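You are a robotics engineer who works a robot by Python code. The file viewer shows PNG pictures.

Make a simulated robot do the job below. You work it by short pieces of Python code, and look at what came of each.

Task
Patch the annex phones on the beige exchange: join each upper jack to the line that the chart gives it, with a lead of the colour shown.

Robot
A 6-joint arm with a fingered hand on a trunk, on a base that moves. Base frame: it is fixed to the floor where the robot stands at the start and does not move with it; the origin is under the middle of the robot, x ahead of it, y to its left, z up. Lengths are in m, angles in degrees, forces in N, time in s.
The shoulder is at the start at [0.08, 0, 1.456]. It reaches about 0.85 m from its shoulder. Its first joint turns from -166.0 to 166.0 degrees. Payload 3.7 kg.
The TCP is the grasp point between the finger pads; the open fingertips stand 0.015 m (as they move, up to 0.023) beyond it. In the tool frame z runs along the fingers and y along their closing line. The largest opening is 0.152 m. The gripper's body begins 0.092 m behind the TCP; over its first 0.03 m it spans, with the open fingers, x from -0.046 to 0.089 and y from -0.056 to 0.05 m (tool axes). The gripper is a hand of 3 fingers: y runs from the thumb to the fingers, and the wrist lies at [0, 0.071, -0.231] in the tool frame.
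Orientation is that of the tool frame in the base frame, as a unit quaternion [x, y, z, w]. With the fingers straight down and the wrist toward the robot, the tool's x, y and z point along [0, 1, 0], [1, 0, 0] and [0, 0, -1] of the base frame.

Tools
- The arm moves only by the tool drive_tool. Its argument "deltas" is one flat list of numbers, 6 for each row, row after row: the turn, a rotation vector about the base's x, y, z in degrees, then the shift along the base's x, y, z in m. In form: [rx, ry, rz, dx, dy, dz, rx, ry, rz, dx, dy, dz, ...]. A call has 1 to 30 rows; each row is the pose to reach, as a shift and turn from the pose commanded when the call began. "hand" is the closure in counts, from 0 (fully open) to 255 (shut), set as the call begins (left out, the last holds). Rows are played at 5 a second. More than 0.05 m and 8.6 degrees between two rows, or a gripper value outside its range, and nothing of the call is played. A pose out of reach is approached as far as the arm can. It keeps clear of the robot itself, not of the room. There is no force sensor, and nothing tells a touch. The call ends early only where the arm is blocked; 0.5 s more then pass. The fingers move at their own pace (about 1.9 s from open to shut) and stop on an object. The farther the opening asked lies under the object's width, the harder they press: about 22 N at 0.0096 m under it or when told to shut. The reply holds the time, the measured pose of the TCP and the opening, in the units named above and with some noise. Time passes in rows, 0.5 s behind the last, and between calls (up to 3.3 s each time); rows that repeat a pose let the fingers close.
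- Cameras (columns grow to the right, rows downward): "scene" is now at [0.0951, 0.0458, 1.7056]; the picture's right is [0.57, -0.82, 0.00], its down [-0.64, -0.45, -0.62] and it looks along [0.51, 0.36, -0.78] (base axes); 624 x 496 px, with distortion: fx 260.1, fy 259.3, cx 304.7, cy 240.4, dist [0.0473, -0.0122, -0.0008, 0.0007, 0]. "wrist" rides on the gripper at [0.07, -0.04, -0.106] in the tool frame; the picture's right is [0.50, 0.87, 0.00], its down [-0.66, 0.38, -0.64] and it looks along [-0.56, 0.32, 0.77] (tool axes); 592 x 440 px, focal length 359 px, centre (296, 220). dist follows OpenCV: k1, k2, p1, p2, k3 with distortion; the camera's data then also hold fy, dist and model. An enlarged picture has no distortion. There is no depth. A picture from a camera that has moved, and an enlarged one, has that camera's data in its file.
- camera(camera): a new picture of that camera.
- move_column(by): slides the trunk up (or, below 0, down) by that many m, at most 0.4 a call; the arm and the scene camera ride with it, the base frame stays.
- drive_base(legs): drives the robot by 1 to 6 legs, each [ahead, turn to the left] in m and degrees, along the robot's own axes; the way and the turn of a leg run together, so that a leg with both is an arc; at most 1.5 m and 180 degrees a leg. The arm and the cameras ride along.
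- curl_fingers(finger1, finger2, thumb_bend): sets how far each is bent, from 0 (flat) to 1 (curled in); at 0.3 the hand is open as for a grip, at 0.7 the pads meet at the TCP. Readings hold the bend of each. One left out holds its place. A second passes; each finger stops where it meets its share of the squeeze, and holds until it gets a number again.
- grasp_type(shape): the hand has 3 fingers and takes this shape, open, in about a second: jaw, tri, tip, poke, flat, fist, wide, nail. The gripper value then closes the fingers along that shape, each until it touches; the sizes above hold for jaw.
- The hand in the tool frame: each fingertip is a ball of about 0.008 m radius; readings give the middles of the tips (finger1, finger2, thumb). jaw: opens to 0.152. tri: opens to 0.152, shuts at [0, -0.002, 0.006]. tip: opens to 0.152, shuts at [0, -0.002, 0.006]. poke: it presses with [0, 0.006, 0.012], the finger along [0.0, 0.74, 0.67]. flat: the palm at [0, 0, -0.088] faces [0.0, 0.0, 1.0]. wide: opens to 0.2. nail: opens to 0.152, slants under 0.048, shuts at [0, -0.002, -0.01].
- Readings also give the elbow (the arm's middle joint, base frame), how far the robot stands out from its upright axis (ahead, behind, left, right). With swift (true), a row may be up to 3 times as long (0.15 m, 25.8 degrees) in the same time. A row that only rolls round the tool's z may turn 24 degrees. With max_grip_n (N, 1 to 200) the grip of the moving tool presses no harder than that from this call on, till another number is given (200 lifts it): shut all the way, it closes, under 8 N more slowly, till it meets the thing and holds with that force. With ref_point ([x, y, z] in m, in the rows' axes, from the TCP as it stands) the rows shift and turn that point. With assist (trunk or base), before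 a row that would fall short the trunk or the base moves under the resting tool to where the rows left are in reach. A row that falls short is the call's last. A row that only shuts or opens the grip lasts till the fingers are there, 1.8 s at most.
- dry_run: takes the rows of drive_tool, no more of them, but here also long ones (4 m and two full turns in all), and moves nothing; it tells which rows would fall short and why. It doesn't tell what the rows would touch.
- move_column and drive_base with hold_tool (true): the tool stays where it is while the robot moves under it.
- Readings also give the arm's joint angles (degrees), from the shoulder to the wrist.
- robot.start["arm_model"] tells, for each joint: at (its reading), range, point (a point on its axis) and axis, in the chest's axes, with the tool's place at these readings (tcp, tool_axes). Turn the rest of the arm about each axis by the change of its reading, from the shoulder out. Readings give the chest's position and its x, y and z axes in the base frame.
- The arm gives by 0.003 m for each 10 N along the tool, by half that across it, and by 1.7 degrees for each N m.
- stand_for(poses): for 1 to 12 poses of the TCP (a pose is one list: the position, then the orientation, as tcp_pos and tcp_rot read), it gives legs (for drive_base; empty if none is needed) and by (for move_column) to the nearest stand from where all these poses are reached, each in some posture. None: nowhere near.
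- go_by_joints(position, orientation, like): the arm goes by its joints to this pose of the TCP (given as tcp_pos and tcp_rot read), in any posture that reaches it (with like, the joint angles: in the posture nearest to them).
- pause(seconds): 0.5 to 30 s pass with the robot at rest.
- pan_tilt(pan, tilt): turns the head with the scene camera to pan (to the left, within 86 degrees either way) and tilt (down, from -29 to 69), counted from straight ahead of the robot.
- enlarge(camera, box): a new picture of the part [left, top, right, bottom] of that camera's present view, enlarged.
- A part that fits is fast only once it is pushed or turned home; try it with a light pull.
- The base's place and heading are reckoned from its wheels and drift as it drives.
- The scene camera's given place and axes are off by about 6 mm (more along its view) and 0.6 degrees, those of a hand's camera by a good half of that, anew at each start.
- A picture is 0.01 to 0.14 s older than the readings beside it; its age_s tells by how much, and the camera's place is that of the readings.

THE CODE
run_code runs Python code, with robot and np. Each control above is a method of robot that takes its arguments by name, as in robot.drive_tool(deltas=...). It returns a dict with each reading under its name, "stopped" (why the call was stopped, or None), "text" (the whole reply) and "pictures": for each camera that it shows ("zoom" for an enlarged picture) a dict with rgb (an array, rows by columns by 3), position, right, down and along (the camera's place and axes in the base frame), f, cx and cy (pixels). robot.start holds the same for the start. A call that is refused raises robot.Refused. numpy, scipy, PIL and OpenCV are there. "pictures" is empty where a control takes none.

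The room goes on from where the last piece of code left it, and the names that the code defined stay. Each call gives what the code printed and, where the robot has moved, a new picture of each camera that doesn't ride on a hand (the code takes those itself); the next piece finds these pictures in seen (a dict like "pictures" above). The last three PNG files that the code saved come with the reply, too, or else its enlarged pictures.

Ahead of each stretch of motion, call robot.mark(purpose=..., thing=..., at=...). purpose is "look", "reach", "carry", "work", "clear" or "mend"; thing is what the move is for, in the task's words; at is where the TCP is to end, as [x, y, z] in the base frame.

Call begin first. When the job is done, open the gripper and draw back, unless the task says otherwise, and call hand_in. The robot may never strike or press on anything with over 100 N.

Request:
begin()

```text
The code runs in /workdir/runs/start0.
time_s: 0.0
tcp_pos: [0.3467, 0.4906, 1.1191]
tcp_rot: [0.707, 0.707, 0.0, 0.001]
gripper_width: 0.1517
shape: jaw
bend: [0.3, 0.3, 0.3]
fingertips: [[0.0727, 0.0418, 0.006], [-0.0732, 0.0419, 0.0062], [-0.0004, -0.0848, 0.0063]]
joint angles: [-55.5, 68.7, 0.0, 25.9, 35.8, -115.2, 65.1]
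elbow: [0.2676, 0.2712, 1.3631]
trunk travel left (down, up): [-0.816, 0.024]
robot x, y, heading: [-0.0021, -0.0017, -0.2]
stands out: [0.477, 0.268, 0.585, 0.304]
chest position: [0.0001, 0.0001, 1.4565]
chest axes: [[1.0, 0.0, 0.0], [0.0, 1.0, -0.0002], [0.0, 0.0002, 1.0]]
head pan, tilt: [35.0, 51.3]
at 0 s; pictures: scene
```

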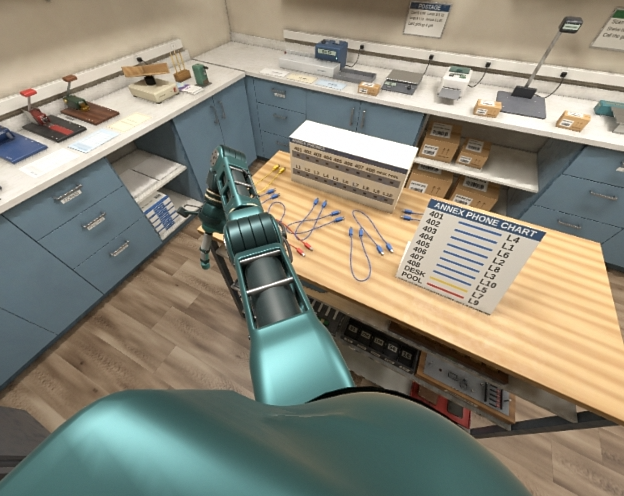

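```python
print({k:v for k,v in robot.start.items() if k not in ('pictures',)})
from PIL import Image
import cv2
def save(p,n): Image.fromarray(p['rgb']).save(n)
for n,b in [('chart',[390,190,560,325]),('ex',[280,115,425,225]),('leads',[240,160,430,295])]:
    r=robot.enlarge(camera='scene',box=b); p=r['pictures']['zoom']; save(p,n+'.png'); print({k:v for k,v in p.items() if k!='rgb'},p['rgb'].shape)
```

```text
{'stopped': None, 'text': 'time_s: 0.0\ntcp_pos: [0.3467, 0.4906, 1.1191]\ntcp_rot: [0.707, 0.707, 0.0, 0.001]\ngripper_width: 0.1517\nshape: jaw\nbend: [0.3, 0.3, 0.3]\nfingertips: [[0.0727, 0.0418, 0.006], [-0.0732, 0.0419, 0.0062], [-0.0004, -0.0848, 0.0063]]\njoint angles: [-55.5, 68.7, 0.0, 25.9, 35.8, -115.2, 65.1]\nelbow: [0.2676, 0.2712, 1.3631]\ntrunk travel left (down, up): [-0.816, 0.024]\nrobot x, y, heading: [-0.0021, -0.0017, -0.2]\nstands out: [0.477, 0.268, 0.585, 0.304]\nchest position: [0.0001, 0.0001, 1.4565]\nchest axes: [[1.0, 0.0, 0.0], [0.0, 1.0, -0.0002], [0.0, 0.0002, 1.0]]\nhead pan, tilt: [35.0, 51.3]', 'time_s': 0.0, 'tcp_pos': [0.3467, 0.4906, 1.1191], 'tcp_rot': [0.707, 0.707, 0.0, 0.001], 'gripper_width': 0.1517, 'shape': 'jaw', 'bend': [0.3, 0.3, 0.3], 'fingertips': [[0.0727, 0.0418, 0.006], [-0.0732, 0.0419, 0.0062], [-0.0004, -0.0848, 0.0063]], 'joint angles': [-55.5, 68.7, 0.0, 25.9, 35.8, -115.2, 65.1], 'elbow': [0.2676, 0.2712, 1.3631], 'trunk travel left (down, up)': [-0.816, 0.024], 'robot x, y, heading': [-0.0021, -0.0017, -0.2], 'stands out': [0.477, 0.268, 0.585, 0.304], 'chest position': [0.0001, 0.0001, 1.4565], 'chest axes': [[1.0, 0.0, 0.0], [0.0, 1.0, -0.0002], [0.0, 0.0002, 1.0]], 'head pan, tilt': [35.0, 51.3], 'arm_model': {'at': [-55.47, 68.71, 0.0, 25.95, 35.81, -115.17, 65.13], 'range': [[-164.0, 164.0], [-66.0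, 124.0], [0.0, 0.0], [2.0, 147.0], [-164.0, 164.0], [-115.0, 55.0], [-172.0, 172.0]], 'point': [[0.08, -0.0003, 0.0983], [0.08, -0.0003, 0.0001], [0.1341, 0.0783, -0.0371], [0.2675, 0.2722, -0.0912], [0.3164, 0.3433, -0.1193], [0.417, 0.4894, -0.1049], [0.372, 0.4894, -0.1585]], 'axis': [[0.0, 0.0002, -1.0], [0.8238, -0.5669, -0.0001], [0.0, 0.0, 0.0], [0.8238, -0.5669, -0.0001], [0.565, 0.8211, 0.0812], [0.695, -0.4206, -0.5832], [-0.6427, 0.0002, -0.7661]], 'slides': [False, False, False, False, False, False, False], 'tcp': [0.3463, 0.4895, -0.3354], 'tool_axes': [[0.0001, 1.0, 0.0002], [1.0, -0.0001, 0.0001], [0.0001, 0.0002, -1.0]]}}
{'position': array([0.0951, 0.0458, 1.7056]), 'right': array([ 5.733e-01, -8.194e-01,  1.000e-04]), 'down': array([-0.6396, -0.4476, -0.625 ]), 'along': array([ 0.5122,  0.3582, -0.7806]), 'f': 962.0, 'cx': -300.6, 'cy': 185.4, 'age_s': 0.032} (497, 624, 3)
{'position': array([0.0951, 0.0458, 1.7056]), 'right': array([ 5.733e-01, -8.194e-01,  1.000e-04]), 'down': array([-0.6396, -0.4476, -0.625 ]), 'along': array([ 0.5122,  0.3582, -0.7806]), 'f': 1128.9, 'cx': 107.2, 'cy': 551.2, 'age_s': 0.032} (497, 624, 3)
{'position': array([0.0951, 0.0458, 1.7056]), 'right': array([ 5.733e-01, -8.194e-01,  1.000e-04]), 'down': array([-0.6396, -0.4476, -0.625 ]), 'along': array([ 0.5122,  0.3582, -0.7806]), 'f': 861.2, 'cx': 213.7, 'cy': 290.5, 'age_s': 0.032} (497, 624, 3)
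at 0 s; pictures: chart.png, ex.png, leads.png
```

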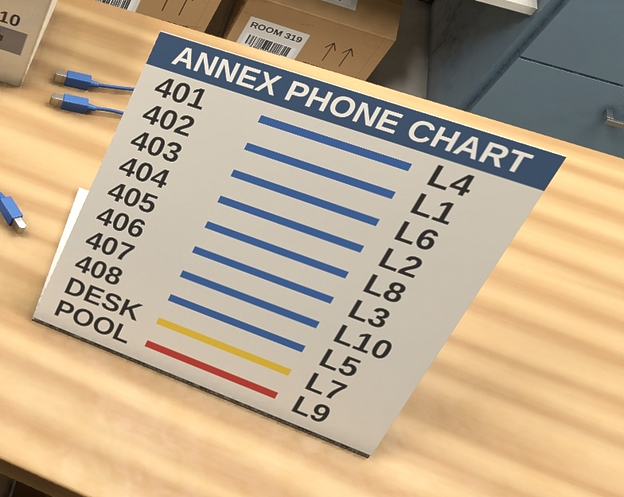

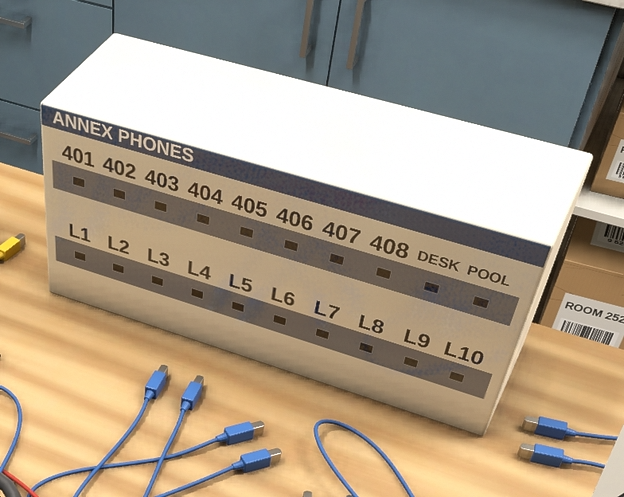

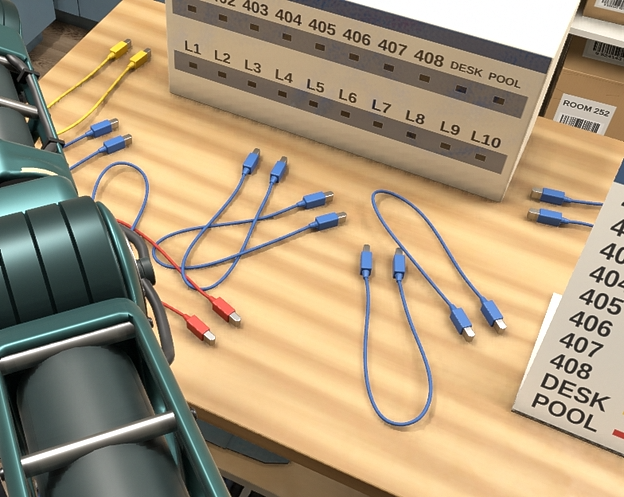

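```python
r=robot.camera(camera='wrist'); p=r['pictures']['wrist']; save(p,'w.png'); print({k:v for k,v in p.items() if k!='rgb'},p['rgb'].shape)
for n,b in [('a',[300,190,400,270]),('b',[250,150,330,230])]:
    r=robot.enlarge(camera='scene',box=b); p=r['pictures']['zoom']; save(p,n+'.png'); print({k:v for k,v in p.items() if k!='rgb'},p['rgb'].shape)
print({k:v for k,v in robot.start['pictures']['scene'].items() if k!='rgb'})
```

```text
{'position': array([0.305 , 0.5606, 1.2254]), 'right': array([0.8659, 0.5002, 0.0014]), 'down': array([ 0.3817, -0.6626,  0.6444]), 'along': array([ 0.3233, -0.5575, -0.7647]), 'f': 359.4, 'cx': 296.0, 'cy': 220.0, 'age_s': 0.047} (440, 592, 3)
{'position': array([0.0951, 0.0458, 1.7056]), 'right': array([ 5.733e-01, -8.194e-01,  1.000e-04]), 'down': array([-0.6396, -0.4476, -0.625 ]), 'along': array([ 0.5122,  0.3582, -0.7806]), 'f': 1611.1, 'cx': 33.2, 'cy': 312.5, 'age_s': 0.032} (497, 624, 3)
{'position': array([0.0951, 0.0458, 1.7056]), 'right': array([ 5.733e-01, -8.194e-01,  1.000e-04]), 'down': array([-0.6396, -0.4476, -0.625 ]), 'along': array([ 0.5122,  0.3582, -0.7806]), 'f': 1620.8, 'cx': 403.2, 'cy': 561.3, 'age_s': 0.032} (497, 624, 3)
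{'position': array([0.0951, 0.0458, 1.7056]), 'right': array([ 5.733e-01, -8.194e-01,  1.000e-04]), 'down': array([-0.6396, -0.4476, -0.625 ]), 'along': array([ 0.5122,  0.3582, -0.7806]), 'f': 260.1, 'cx': 304.7, 'cy': 240.4, 'fy': 259.3, 'dist': array([ 0.0473, -0.0122, -0.0008,  0.0007,  0.    ]), 'model': 'radial', 'age_s': 0.032}
at 0 s; pictures: w.png, a.png, b.png
```

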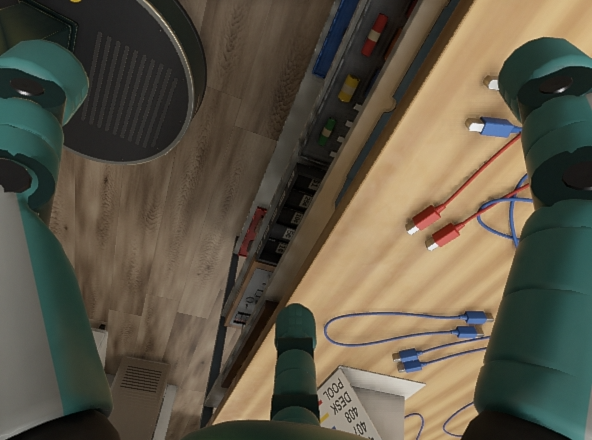

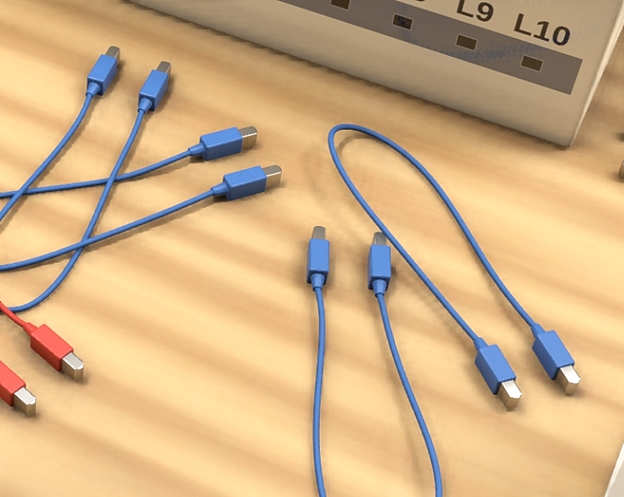

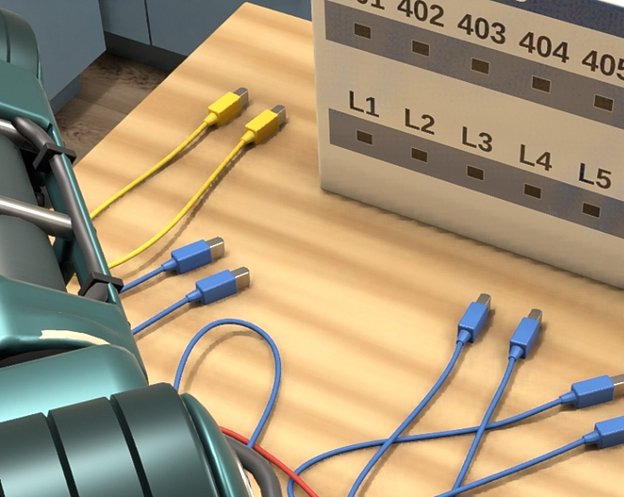

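```python
def ray(p,u,v):
    if 'dist' in p and p['dist'] is not None and np.any(np.array(p['dist'])!=0):
        K=np.array([[p['f'],0,p['cx']],[0,p.get('fy',p['f']),p['cy']],[0,0,1.]])
        x,y=cv2.undistortPoints(np.array([[[u,v]]],float),K,np.array(p['dist'],float))[0,0]
    else:
        x=(u-p['cx'])/p['f']; y=(v-p['cy'])/p['f']
    d=np.array(p['along'])+x*np.array(p['right'])+y*np.array(p['down'])
    return np.array(p['position'],float),d/np.linalg.norm(d)
def onz(p,u,v,z):
    o,d=ray(p,u,v); return o+d*(z-o[2])/d[2]
def onplane(p,u,v,P,n):
    o,d=ray(p,u,v); return o+d*np.dot(np.array(P)-o,n)/np.dot(d,n)
def tri(rs):
    A=np.zeros((3,3));b=np.zeros(3)
    for o,d in rs:
        M=np.eye(3)-np.outer(d,d);A+=M;b+=M@o
    X=np.linalg.solve(A,b)
    return X,[float(np.linalg.norm(np.cross(X-o,d))) for o,d in rs]
def proj(p,X):
    X=np.array(X,float)-np.array(p['position'])
    c=np.array([X@p['right'],X@p['down'],X@p['along']])
    if 'dist' in p and p['dist'] is not None:
        K=np.array([[p['f'],0,p['cx']],[0,p.get('fy',p['f']),p['cy']],[0,0,1.]])
        return cv2.projectPoints(c[None],np.zeros(3),np.zeros(3),K,np.array(p['dist'],float))[0].ravel()
    return np.array([p['cx']+p['f']*c[0]/c[2],p['cy']+p['f']*c[1]/c[2]])
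Z={}
def zoom(cam,box,n):
    p=robot.enlarge(camera=cam,box=[int(round(b)) for b in box])['pictures']['zoom']; Z[n]=p; save(p,n+'.png'); return p
np.set_printoptions(precision=4,suppress=True)
zoom('wrist',[380,190,500,280],'w1'); zoom('wrist',[380,290,500,380],'w2'); zoom('scene',[285,205,400,295],'s1')
```

```text
at 0 s; pictures: w1.png, w2.png, s1.png
```

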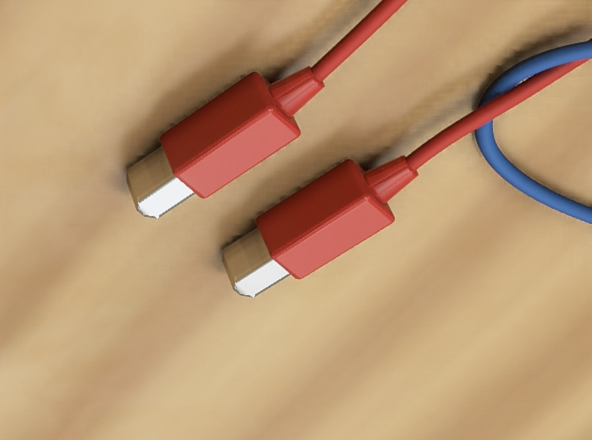

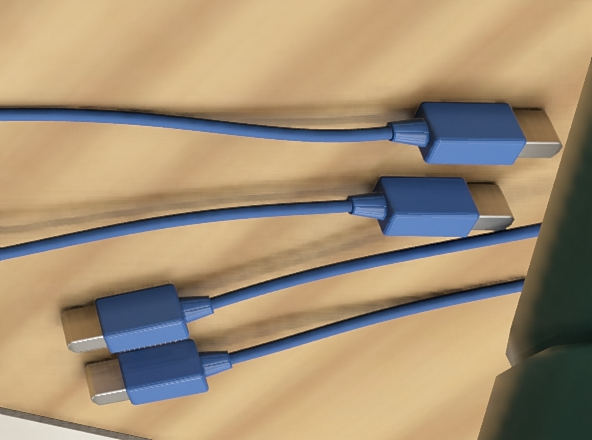

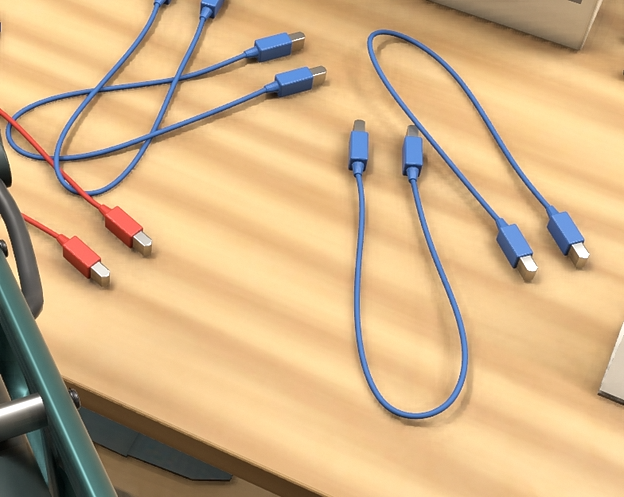

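```python
for a,b in [(('w1',318,73),('s1',59,237)),(('w1',410,163),('s1',101,208)),(('w2',391,131),('s1',359,173)),(('w2',351,205),('s1',414,178)),(('w2',212,304),('s1',499,222)),(('w2',230,358),('s1',550,209))]:
    print(tri([ray(Z[a[0]],*a[1:]),ray(Z[b[0]],*b[1:])]))
zoom('scene',[282,140,342,190],'e1');zoom('scene',[355,160,420,215],'e2');zoom('scene',[372,232,402,258],'e3')
```

```text
(array([0.5791, 0.4258, 0.8952]), [0.002725158866035213, 0.0027251588660352067])
(array([0.6183, 0.4166, 0.8955]), [0.0032421046270517465, 0.0032421046270517677])
(array([0.7546, 0.2788, 0.8972]), [0.0038754974359977096, 0.003875497435997515])
(array([0.7734, 0.2431, 0.8977]), [0.003971062563719127, 0.003971062563719404])
(array([0.774 , 0.1746, 0.8976]), [0.0057481942614155766, 0.005748194261415708])
(array([0.8063, 0.1494, 0.8973]), [0.005626589090690316, 0.0056265890906904035])
at 0 s; pictures: e1.png, e2.png, e3.png
```

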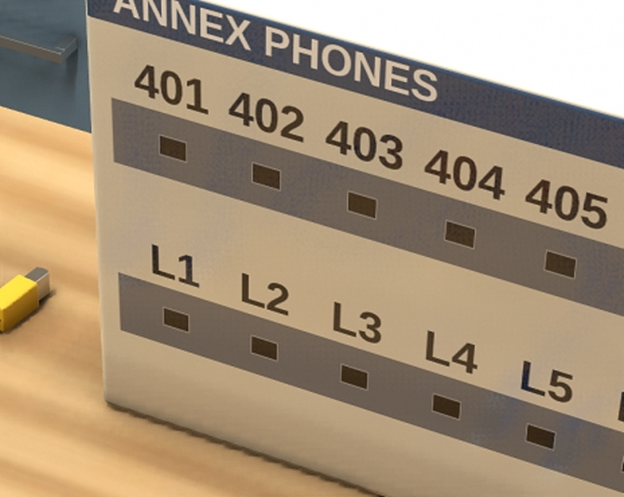

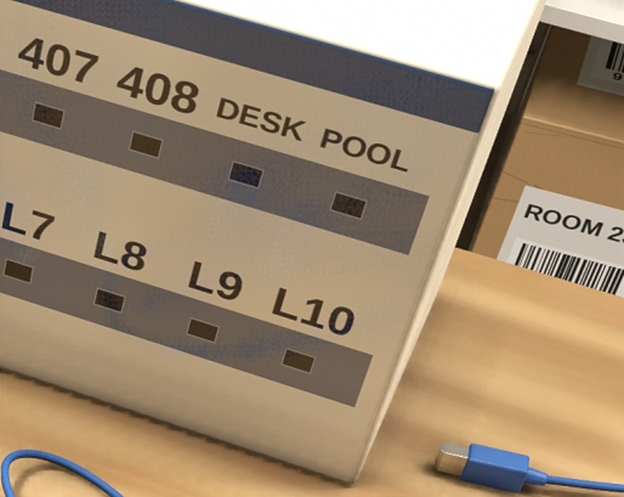

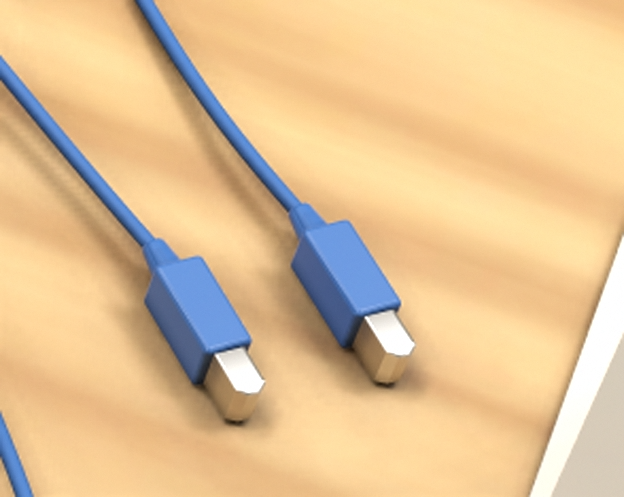

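```python
zoom('scene',[280,115,425,225],'ex'); zoom('scene',[390,190,560,325],'chart')
S0=robot.start['pictures']['scene']
zt=0.886
A=onz(Z['e1'],107,403,zt);B=onz(Z['e2'],356,484,zt);print(A,B,np.linalg.norm(A-B))
u=(B-A)/np.linalg.norm(B-A); n=np.cross(u,[0,0,1]); print(u,n,np.degrees(np.arctan2(-n[1],-n[0])))
for q in [(41,104),(551,245)]: print(onplane(Z['ex'],*q,A,n))
for nm,q in [('e1',(173,148)),('e1',(266,176)),('e1',(560,264)),('e2',(348,206)),('e1',(176,320)),('e1',(540,437)),('e2',(298,362))]: print(onplane(Z[nm],*q,A,n))
print('chart',onz(Z['chart'],33,320,zt),onz(Z['chart'],369,457,zt))
print('table',[onz(S0,*q,zt) for q in [(200,232),(281,151),(600,242),(623,422),(310,280)]])
e=Z['e3']
for q in [(163,267),(203,257),(249,340),(206,349)]: print(onz(e,*q,zt+0.022))
# rectified top view
def topview(p,z,x0,x1,y0,y1,s=0.001):
    xs=np.arange(x1,x0,-s);ys=np.arange(y1,y0,-s)
    X,Y=np.meshgrid(xs,ys,indexing='ij')
    P=np.stack([X,Y,np.full_like(X,z)],-1)-np.array(p['position'])
    c=np.stack([P@p['right'],P@p['down'],P@p['along']],-1)
    x=c[...,0]/c[...,2];y=c[...,1]/c[...,2]
    if 'dist' in p:
        k1,k2,p1,p2,k3=p['dist'];r2=x*x+y*y;g=1+k1*r2+k2*r2*r2
        x,y=x*g+2*p1*x*y+p2*(r2+2*x*x),y*g+p1*(r2+2*y*y)+2*p2*x*y
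    U=p['cx']+p['f']*x;V=p['cy']+p.get('fy',p['f'])*y
    U[c[...,2]<0.01]=-10
    return cv2.remap(p['rgb'],U.astype('f4'),V.astype('f4'),cv2.INTER_LINEAR)
zoom('scene',[190,120,460,335],'big')
Image.fromarray(topview(Z['big'],0.893,0.35,1.25,-0.15,0.95)).save('top.png')
```

```text
[0.9057 0.6921 0.886 ] [0.9747 0.1947 0.886 ] 0.5021549866049714
[ 0.1374 -0.9905  0.    ] [-0.9905 -0.1374  0.    ] 7.89570533128743
[0.9057 0.6921 1.1153]
[0.9742 0.1978 1.116 ]
[0.9112 0.6522 1.0408]
[0.9176 0.6066 1.0406]
[0.9366 0.4689 1.0403]
[0.9686 0.2384 1.0393]
[0.9112 0.6526 0.9489]
[0.9366 0.469  0.9482]
[0.9686 0.2382 0.9472]
chart [0.682  0.0566 0.886 ] [ 0.7209 -0.2441  0.886 ]
table [array([0.422 , 0.8004, 0.886 ]), array([1.0779, 0.8933, 0.886 ]), array([ 1.2783, -0.5164,  0.886 ]), array([ 0.6095, -0.5687,  0.886 ]), array([0.4939, 0.3014, 0.886 ])]
[0.7552 0.1663 0.908 ]
[0.7636 0.1596 0.908 ]
[0.7467 0.1398 0.908 ]
[0.7383 0.1472 0.908 ]
at 0 s; pictures: chart.png, big.png, top.png
```

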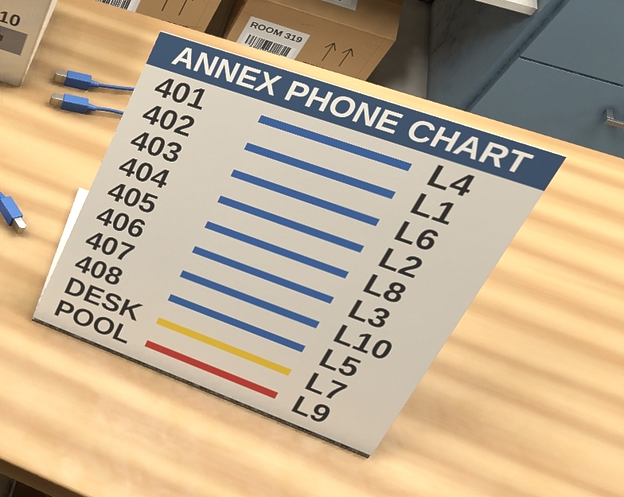

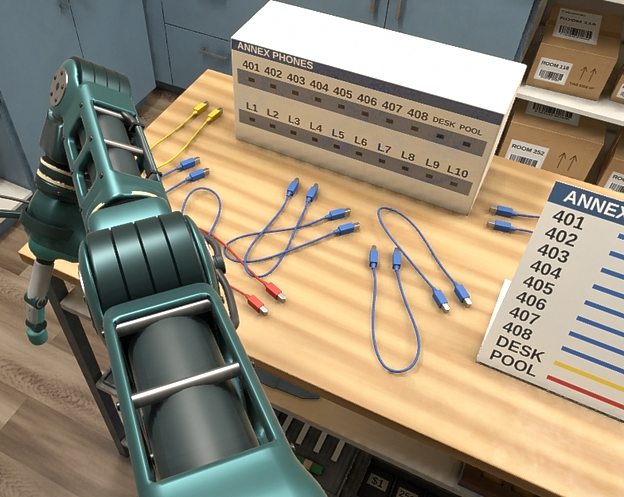

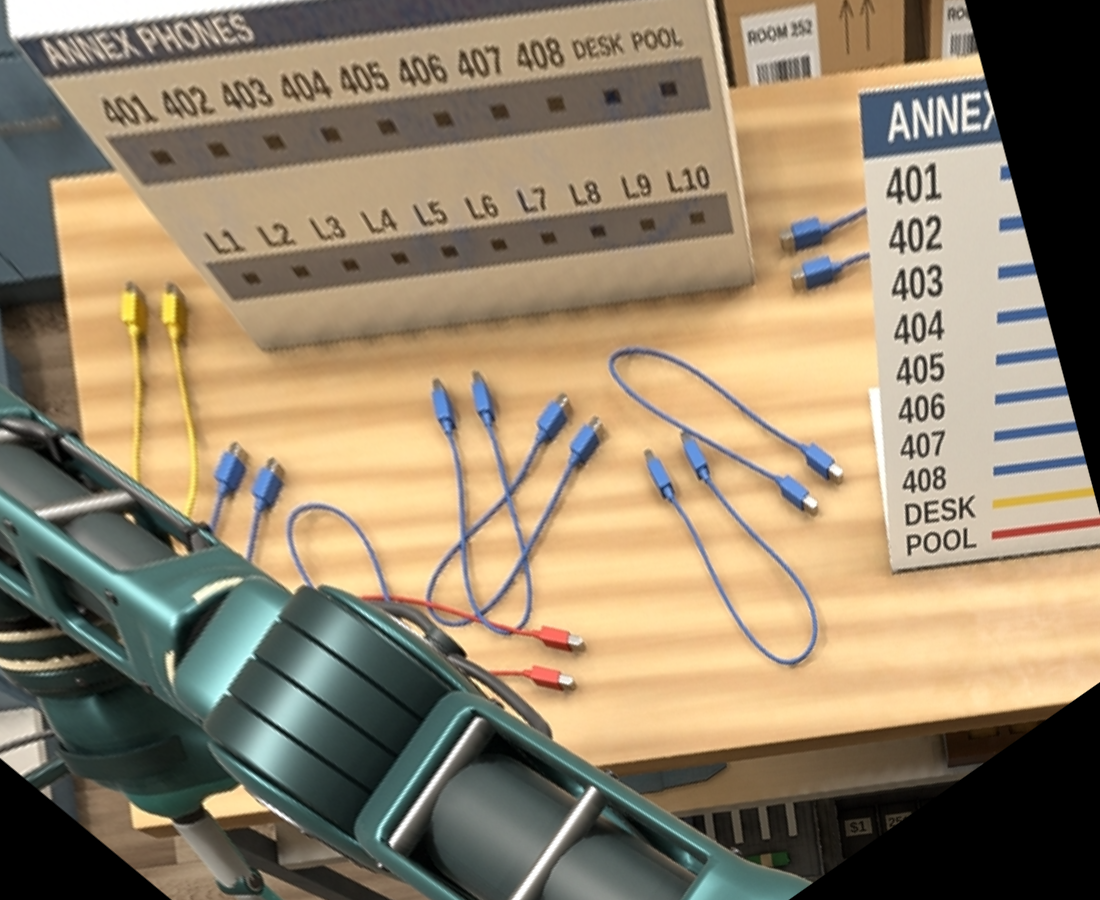

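```python
zoom('wrist',[400,200,470,255],'w3'); zoom('wrist',[455,105,525,150],'w4'); zoom('scene',[340,164,364,184],'j1')
w=Z['w1']
zz=0.902
P=[onz(w,*q,zz) for q in [(174,176),(277,107),(300,134),(204,198)]]
print(P,[np.linalg.norm(P[i]-P[(i+1)%4]) for i in range(4)])
for Pt,q in [(P[0],(160,139)),(P[1],(256,72))]:
    X,e=tri([ray(w,*q),(Pt,np.array([0,0,1.]))]);print(X,e,Pt[2]-X[2])
```

```text
[array([0.5696, 0.3877, 0.902 ]), array([0.5759, 0.4163, 0.902 ]), array([0.5866, 0.4129, 0.902 ]), array([0.581 , 0.3859, 0.902 ])] [np.float64(0.029266697794830803), np.float64(0.011253636258059835), np.float64(0.027550742874100184), np.float64(0.011497432446047746)]
[0.5696 0.3877 0.8879] [3.7919979306828414e-05, 3.7919979306888316e-05] 0.014056793322248073
[0.5757 0.4159 0.8879] [0.0004411967282846007, 0.0004411967282848618] 0.014121154581465012
at 0 s; pictures: w3.png, w4.png, j1.png
```

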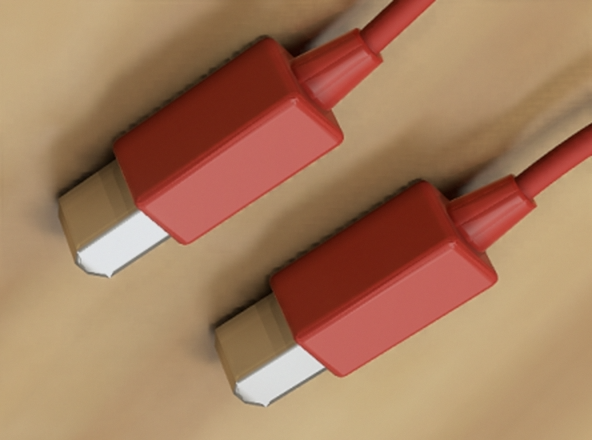

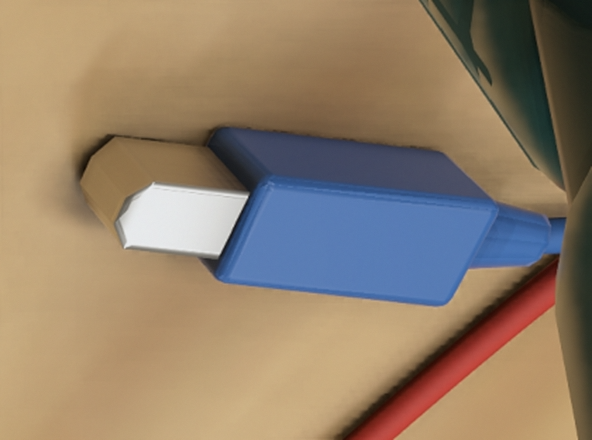

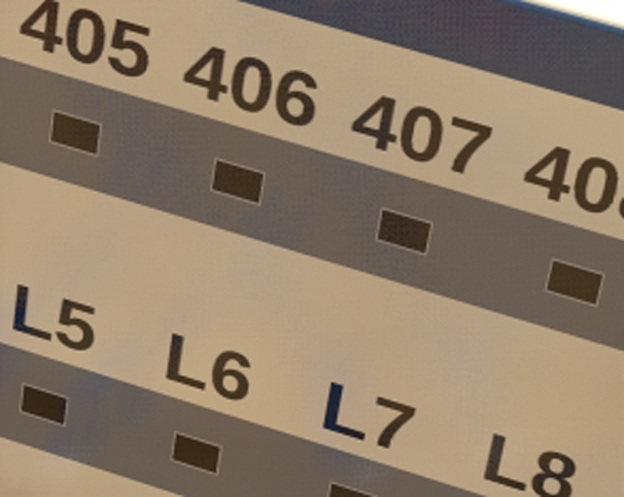

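```python
w=Z['w4']; print(w['f'],Z['j1']['f'])
zz=0.902
P=[onz(w,*q,zz) for q in [(262,176),(499,204),(447,307),(213,282)]]
print(P,[np.linalg.norm(P[i]-P[(i+1)%4]) for i in range(4)])
for Pt,q in [(P[0],(213,127)),(P[1],(446,152))]:
    X,e=tri([ray(w,*q),(Pt,np.array([0,0,1.]))]);print(X,e,Pt[2]-X[2])
zz=0.900
P=[onz(w,*q,zz) for q in [(153,182),(249,191),(219,259),(124,249)]]
print(P,[np.linalg.norm(P[i]-P[(i+1)%4]) for i in range(4)])
for Pt,q in [(P[0],(113,135))]:
    X,e=tri([ray(w,*q),(Pt,np.array([0,0,1.]))]);print(X,e,Pt[2]-X[2])
j=Z['j1']
P=[onplane(j,*q,A,n) for q in [(383,209),(432,222),(427,254),(377,240)]]
print(P,[np.linalg.norm(P[i]-P[(i+1)%4]) for i in range(4)])
zoom('scene',[310,195,350,227],'c1');zoom('scene',[396,203,426,227],'c2');zoom('scene',[262,160,292,205],'c3')
```

```text
3039.5 4114.4
[array([0.5382, 0.5217, 0.902 ]), array([0.5643, 0.5329, 0.902 ]), array([0.5699, 0.5212, 0.902 ]), array([0.5437, 0.5098, 0.902 ])] [np.float64(0.028409799050985816), np.float64(0.012918219778732642), np.float64(0.028573922483504693), np.float64(0.013147524676460784)]
[0.5382 0.5216 0.8885] [0.00012889788992086519, 0.00012889788992074733] 0.013531205754478415
[0.5644 0.5329 0.8884] [5.3167187127136094e-05, 5.316718712744964e-05] 0.01358399343104888
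[array([0.5295, 0.5147, 0.9   ]), array([0.5398, 0.5194, 0.9   ]), array([0.5435, 0.5118, 0.9   ]), array([0.533 , 0.5072, 0.9   ])] [np.float64(0.011390732446798963), np.float64(0.008457148086296584), np.float64(0.011505328155607014), np.float64(0.008305344014921804)]
[0.5295 0.5148 0.8875] [2.242074025360027e-05, 2.2420740253541918e-05] 0.012511244558098378
[array([0.9486, 0.3831, 1.0448]), array([0.9504, 0.3698, 1.0453]), array([0.9504, 0.3695, 1.0353]), array([0.9485, 0.3831, 1.035 ])] [np.float64(0.01338972544866048), np.float64(0.00999676123062246), np.float64(0.013792582626268155), np.float64(0.00982154214655423)]
at 0 s; pictures: c1.png, c2.png, c3.png
```

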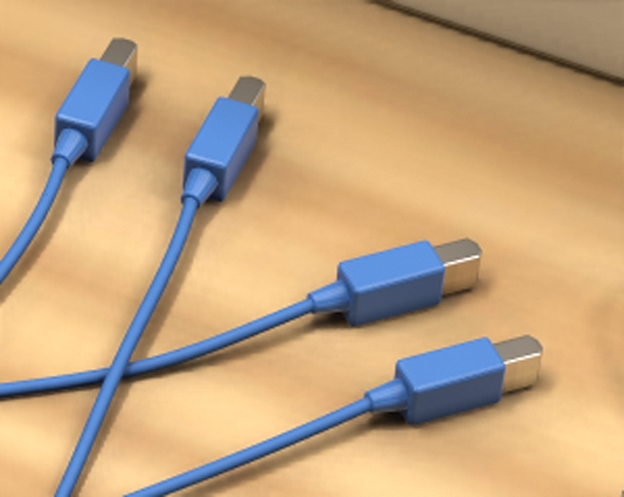

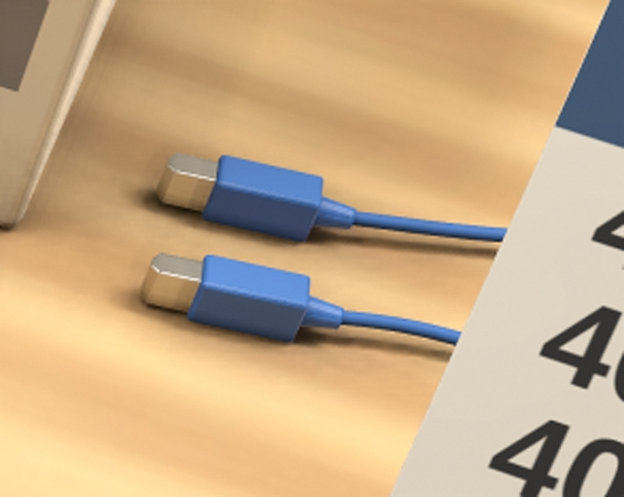

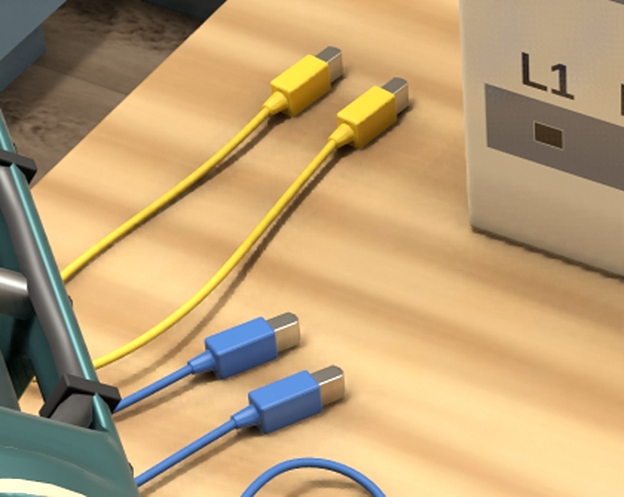

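```python
from scipy.optimize import least_squares
from scipy.spatial.transform import Rotation as Rot
def boxpts(x0,x1,w,h):
    return np.array([[x,y,z] for x in (x0,x1) for y in (-w/2,w/2) for z in (-h/2,h/2)])
EDG=[(0,1),(0,2),(1,3),(2,3),(4,5),(4,6),(5,7),(6,7),(0,4),(1,5),(2,6),(3,7)]
def draw(p,R,t,dims,img=None,col=(0,255,0)):
    img=p['rgb'].copy() if img is None else img
    L,W,H,l,w_,h=dims
    for b in (boxpts(-L,0,W,H),boxpts(0,l,w_,h)):
        q=[proj(p,t+R@x) for x in b]
        for i,j in EDG: cv2.line(img,tuple(int(v) for v in q[i]*16),tuple(int(v) for v in q[j]*16),col,1,cv2.LINE_AA,4)
    return img
# w4 fit: x along nose, y left of nose, z up
w=Z['w4']
def mod(v):
    x,y,yaw,L,W,H,l,w_,h=v
    R=Rot.from_euler('z',yaw).as_matrix(); t=np.array([x,y,0.895])
    pts=[(0,-W/2,H/2),(-L,-W/2,H/2),(-L,W/2,H/2),(0,W/2,H/2),(0,-W/2,-H/2),(-L,-W/2,-H/2),(l,-w_/2,h/2),(0,-w_/2,h/2),(0,w_/2,h/2),(l,w_/2,h/2),(l,-w_/2,-h/2),(0,-w_/2,-h/2)]
    return np.array([proj(w,t+R@np.array(q)) for q in pts])
obs=np.array([(262,176),(500,204),(447,308),(213,282),(213,126),(446,151),(153,182),(249,191),(219,259),(124,249),(113,135),(209,145)])
s=least_squares(lambda v:(mod(v)-obs).ravel(),[0.541,0.516,-2.7,.028,.012,.015,.011,.008,.012]);print(s.x,s.fun)
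v=s.x
im=draw(w,Rot.from_euler('z',v[2]).as_matrix(),np.array([v[0],v[1],0.895]),v[3:])
Image.fromarray(im).resize((1184,880)).save('o1.png')
print(Z['c2']['f'])
```

```text
[ 0.5409  0.5157 -2.7326  0.0286  0.0129  0.0141  0.0115  0.0083  0.0123] [ 0.5552  1.1873  1.5114 -0.0016 -1.0716 -1.5408 -0.7745 -1.1029  0.6598
 -1.4492 -0.2921 -0.1309  0.6577 -0.3995  1.3895  1.4125 -1.0853  0.4799
 -1.4248 -0.0025  0.7639  0.4275 -0.9673  1.0654]
4114.4
at 0 s; pictures: o1.png
```

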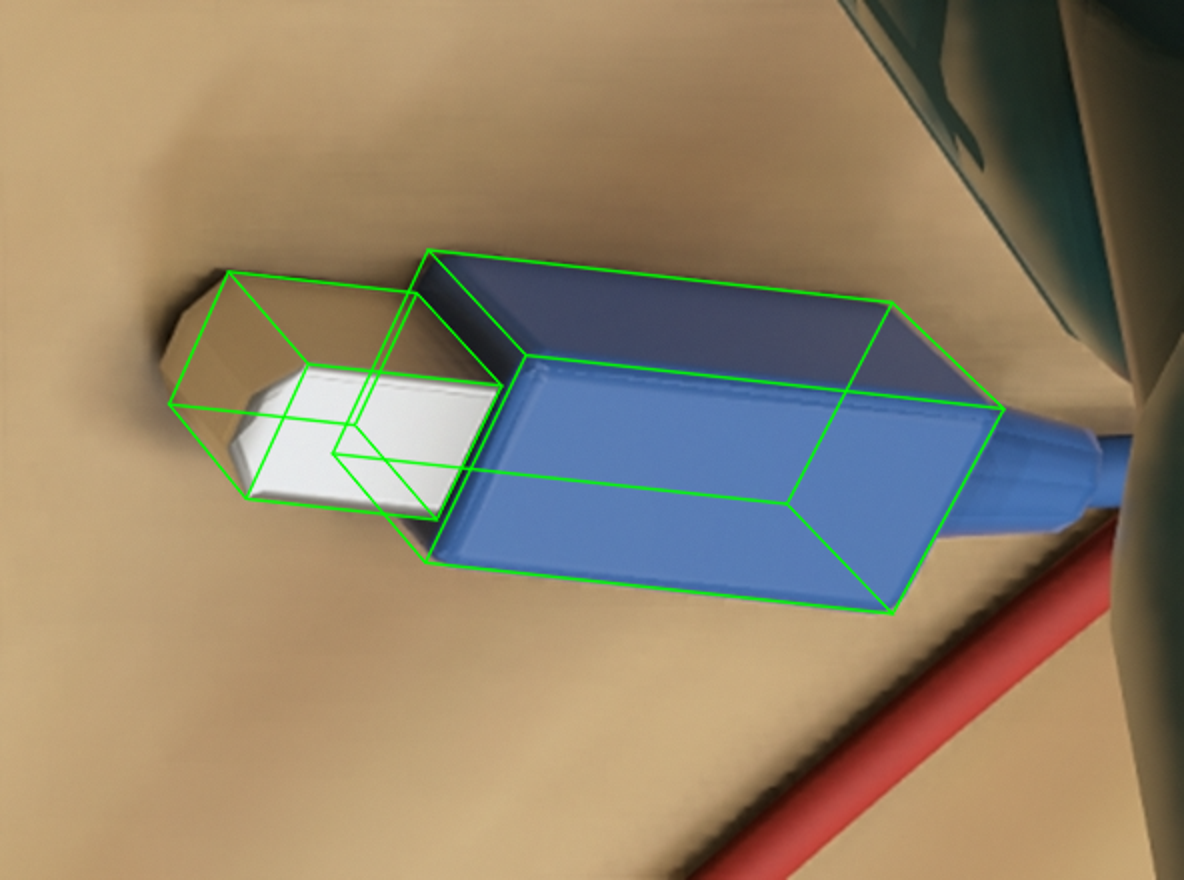

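```python
import time
zoom('scene',[185,140,275,280],'h1'); zoom('wrist',[0,0,592,440],'h2'); zoom('wrist',[230,280,370,440],'h3')
W0=Z['h2']
for q in [(205,70),(190,125),(120,163),(65,150)]: print([onz(W0,*q,z)[:2] for z in (0.0,0.15,0.3)])
```

```text
[array([0.2395, 0.0775]), array([0.2475, 0.1367]), array([0.2556, 0.1958])]
[array([ 0.2618, -0.1335]), array([ 0.2671, -0.0486]), array([0.2724, 0.0364])]
[array([ 0.0772, -0.4244]), array([ 0.1051, -0.3038]), array([ 0.133 , -0.1832])]
[array([-0.118 , -0.4707]), array([-0.0662, -0.3444]), array([-0.0144, -0.2182])]
at 0 s; pictures: h1.png, h2.png, h3.png
```

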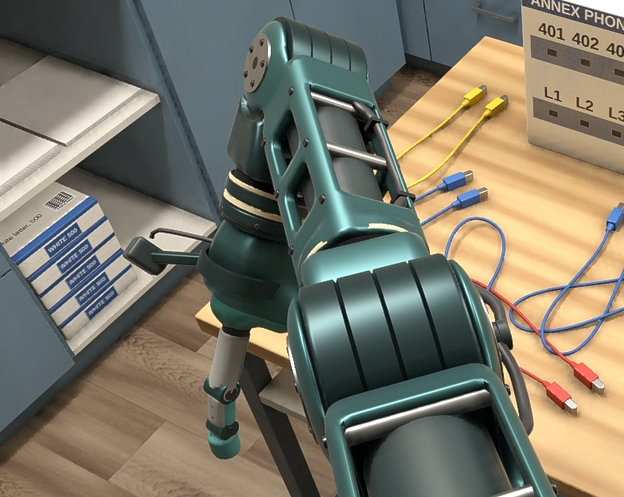

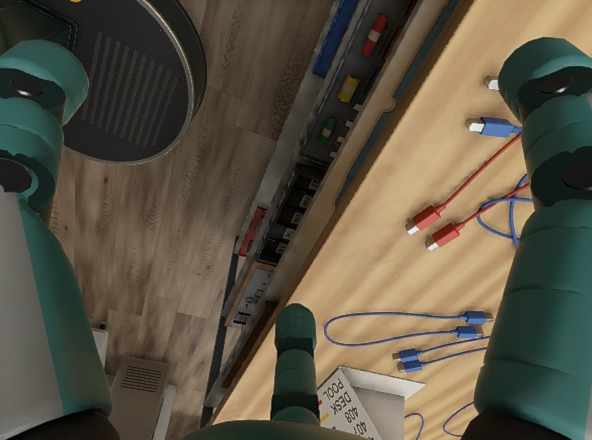

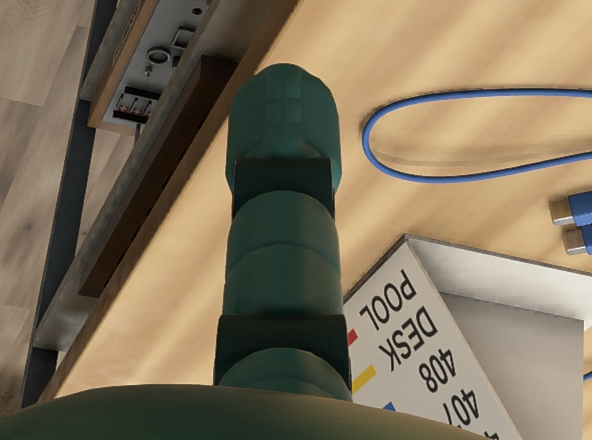

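```python
AM=robot.start['arm_model']
JI=[0,1,3,4,5,6]
Q0=np.array(AM['at'])[JI]; QR=np.array(AM['range'])[JI]; PT=np.array(AM['point'])[JI]; AX=np.array(AM['axis'])[JI]; AX/=np.linalg.norm(AX,axis=1)[:,None]
T0=np.array(AM['tcp']); R0=Rot.from_matrix(np.array(AM['tool_axes']).T).as_matrix()
def rodr(a,t):
    K=np.array([[0,-a[2],a[1]],[a[2],0,-a[0]],[-a[1],a[0],0]]);return np.eye(3)+np.sin(t)*K+(1-np.cos(t))*K@K
def fk(q,full=False):
    R=np.eye(3);t=np.zeros(3);ps=[];ax=[]
    for i in range(6):
        ps.append(R@PT[i]+t);ax.append(R@AX[i])
        Ri=rodr(AX[i],np.radians(q[i]-Q0[i]));ti=PT[i]-Ri@PT[i]
        t=R@ti+t;R=R@Ri
    if full: return R@T0+t,R@R0,np.array(ps),np.array(ax)
    return R@T0+t,R@R0
def ikl(p,R,q,it=60):
    q=np.array(q,float)
    for k in range(it):
        t,Rr,ps,ax=fk(q,True)
        e=np.r_[p-t,0.3*Rot.from_matrix(R@Rr.T).as_rotvec()]
        if np.linalg.norm(e)<1e-5: break
        J=np.vstack([np.cross(ax,t-ps).T,0.3*ax.T])
        dq=np.degrees(J.T@np.linalg.solve(J@J.T+1e-5*np.eye(6),e))
        q+=dq*min(1,25/np.abs(dq).max())
    return q,np.linalg.norm(e)
def wrap(a): return (a+180)%360-180
def ikall(p,R):
    out=[]
    w=p+R@np.array([0,0.0707,-0.2305]); a=-np.degrees(np.arctan2(w[1],w[0]-0.08))
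    q,e=ikl(p,R,[a,70,60,0,-60,0])
    if e>1e-3:
        q,e=ikl(p,R,[a,70,60,90,-60,90])
    if e>1e-3: return []
    q=wrap(q)
    # wrist flip
    q2,e2=ikl(p,R,[q[0],q[1],q[2],q[3]+180,2*J6Z-q[4],q[5]+180])
    return [q]+([wrap(q2)] if e2<1e-3 else [])
def margin(q): return float(np.min(np.minimum(q-QR[:,0],QR[:,1]-q)))
# straight wrist angle
for j6 in [-115,-60,-30,0,30,55]:
    t,R,ps,ax=fk([0,90,30,0,j6,0],True); print(j6,np.degrees(np.arccos(ax[3]@ax[5])))
for j4 in [2,15,30,60,90,147]:
    t,R,ps,ax=fk([0,90,j4,0,0,0],True); print(j4,ps[1],ps[2],ps[4],np.linalg.norm(ps[4]-ps[1]),ax[3])
t,R,ps,ax=fk([0,0,2,0,0,0],True);print(ps,ax)
```

```text
-115 114.99138698849585
-60 59.99138705417193
-30 29.99138717322061
0 0.009370105138535019
30 30.008613269838566
55 55.00861316214294
2 [ 0.08   -0.0003  0.0001] [ 0.4213 -0.0003  0.0351] [ 0.6841 -0.0004  0.0092] 0.6041776118956471 [ 0.9994 -0.      0.0347]
15 [ 0.08   -0.0003  0.0001] [ 0.4213 -0.0003  0.0351] [ 0.6832 -0.0004  0.0689] 0.6071203886931441 [ 0.966  -0.0001  0.2586]
30 [ 0.08   -0.0003  0.0001] [ 0.4213 -0.0003  0.0351] [ 0.6655 -0.0004  0.1355] 0.6009849263629488 [ 0.8661 -0.0001  0.4998]
60 [ 0.08   -0.0003  0.0001] [ 0.4213 -0.0003  0.0351] [ 0.5826 -0.0004  0.2442] 0.5587067797454637 [ 0.5002 -0.0002  0.8659]
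90 [ 0.08   -0.0003  0.0001] [ 0.4213 -0.0003  0.0351] [ 0.4564 -0.0004  0.2968] 0.4792827115291309 [ 0.0002 -0.0001  1.    ]
147 [ 0.08   -0.0003  0.0001] [ 0.4213 -0.0003  0.0351] [ 0.221  -0.0004  0.207 ] 0.25038807958445053 [-0.8386 -0.      0.5448]
[[ 0.08   -0.0003  0.0983]
 [ 0.08   -0.0003  0.0001]
 [ 0.115  -0.0002 -0.3413]
 [ 0.0829 -0.0002 -0.4261]
 [ 0.089  -0.0002 -0.604 ]
 [ 0.0915 -0.0002 -0.674 ]] [[ 0.      0.0002 -1.    ]
 [-0.0001 -1.     -0.0002]
 [-0.0001 -1.     -0.0002]
 [ 0.0347  0.0002 -0.9994]
 [ 0.     -1.     -0.0002]
 [ 0.0348  0.0002 -0.9994]]
at 0 s; pictures: none, as the robot has not moved
```

```python
J6Z=0.0
zoom('scene',[300,280,624,496],'u1'); zoom('wrist',[160,180,400,440],'u2'); zoom('wrist',[0,0,240,180],'u3')
```

```text
at 0 s; pictures: u1.png, u2.png, u3.png
```

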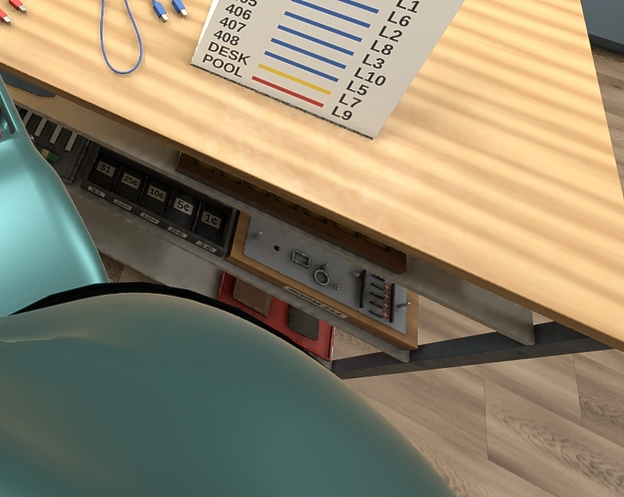

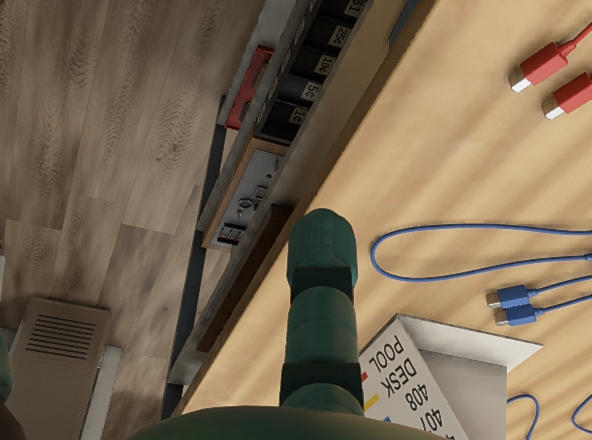

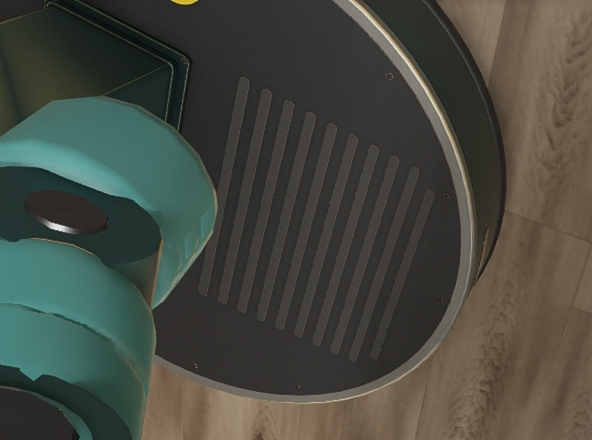

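```python
def Rz(a): return Rot.from_euler('z',a,degrees=True).as_matrix()
e60=np.array([0.5,0.866025,0]);e150=np.array([-0.866025,0.5,0]);ez=np.array([0,0,1.])
def R_tp(beta):  # plug axes in tool frame (columns)
    b=np.radians(beta)
    return np.column_stack([ez*np.cos(b)+e150*np.sin(b),e60,-ez*np.sin(b)+e150*np.cos(b)])
PINCH_T=np.array([0.00723,-0.00418,0.006]); PINCH_P=np.array([-0.022,0,0.003])
def tool_for(Rp,tp,beta=42):
    R=Rp@R_tp(beta).T
    return tp+Rp@PINCH_P-R@PINCH_T,R
F=-n.copy(); Lf=np.cross([0,0,1],F); UP=np.array([0,0,1.])
Rins=np.column_stack([F,UP,-Lf])
J0=np.array([0.9112,0.6526,0.9485])
def jack(row,k): return J0-Lf*0.046*(k-1)+UP*0.092*row
def feas(p,R,base,zc):
    x,y,h=base; Rb=Rz(h)
    sols=ikall(Rb.T@(p-np.array([x,y,zc])),Rb.T@R)
    sols=[q for q in sols if margin(q)>0]
    return sols
def stand(s,d=0.755,h=0): 
    P=J0-Lf*s-F*d; return (P[0],P[1],7.9+h)
print('start in table coords s,d',(J0-np.array([0,0,J0[2]]))@Lf,J0@F)
for s in [0.25,0.35,0.4,0.45,0.55]:
  for zc in [1.15,1.2,1.25,1.3,1.35]:
    line=''
    for row in (0,1):
        for k in range(1,11):
            so=feas(*tool_for(Rins,jack(row,k)),stand(s),zc); line+=str(len(so))
        line+=' '
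    print(s,zc,line)
for k in (1,5,10):
  for row in (0,1):
    for q in feas(*tool_for(Rins,jack(row,k)),stand(0.4),1.22): print(row,k,q.round(0),fk(q,True)[2][2][2]+1.22)
```

```text
start in table coords s,d 0.5212413789856928 0.9922094662081656
0.25 1.15 1111111100 1111111110 
0.25 1.2 1111111100 1111111110 
0.25 1.25 1111111000 1111111100 
0.25 1.3 1111100000 1111111100 
0.25 1.35 0000000000 1111111000 
0.35 1.15 1111111111 1111111111 
0.35 1.2 1111111111 1111111111 
0.35 1.25 1111111110 1111111111 
0.35 1.3 2211111100 1111111111 
0.35 1.35 0000000000 1111111110 
0.4 1.15 1111111111 1111111111 
0.4 1.2 1111111111 1111111111 
0.4 1.25 2111111111 1111111111 
0.4 1.3 0221111110 1111111111 
0.4 1.35 0000000000 2111111111 
0.45 1.15 1111111111 1111111111 
0.45 1.2 2111111111 1111111111 
0.45 1.25 0211111111 1111111111 
0.45 1.3 0022111111 2111111111 
0.45 1.35 0000000000 0221111111 
0.55 1.15 0011111111 0111111111 
0.55 1.2 0021111111 0111111111 
0.55 1.25 0002111111 0011111111 
0.55 1.3 0000021111 0021111111 
0.55 1.35 0000000000 0002211111 
0 1 [-22.  50.  44.  43. -55. -18.] 1.0268468958241395
1 1 [-22.  52.  60.  37. -69.  -5.] 1.0379499094749094
0 5 [ -3.  40.  65.  49. -76. -25.] 0.9795825380460221
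1 5 [ -3.  44.  76.  47. -87. -13.] 1.0001137904173802
0 10 [ 22.  50.  44.  56. -90. -48.] 1.027464048615433
1 10 [ 22.  52.  59.  57. -99. -33.] 1.038387516627686
at 0 s; pictures: none, as the robot has not moved
```

```python
zoom('wrist',[300,330,500,440],'u4'); zoom('wrist',[460,120,560,260],'u5')
Image.fromarray(topview(W0,0.889,0.35,1.35,-0.55,0.75,0.0012)).save('top.png')
c=Z['chart']
CB=onz(c,33,320,zt); CB2=onz(c,369,457,zt)
def tab(P): 
    d=J0-np.array(P); return np.array([d@Lf,d@F,P[2]-zt])
print(tab(CB),tab(CB2))
# top corner lies in the same side plane
print(tab(onplane(c,161,32,CB,Lf)),tab(onplane(c,566,157,CB2,Lf)), tab(onz(c,79,189,zt)))
```

```text
[0.5589 0.3089 0.    ] [0.8621 0.3117 0.    ]
[0.5589 0.1723 0.2666] [0.8621 0.1654 0.2589] [0.5604 0.1237 0.    ]
at 0 s; pictures: u4.png, u5.png, top.png
```

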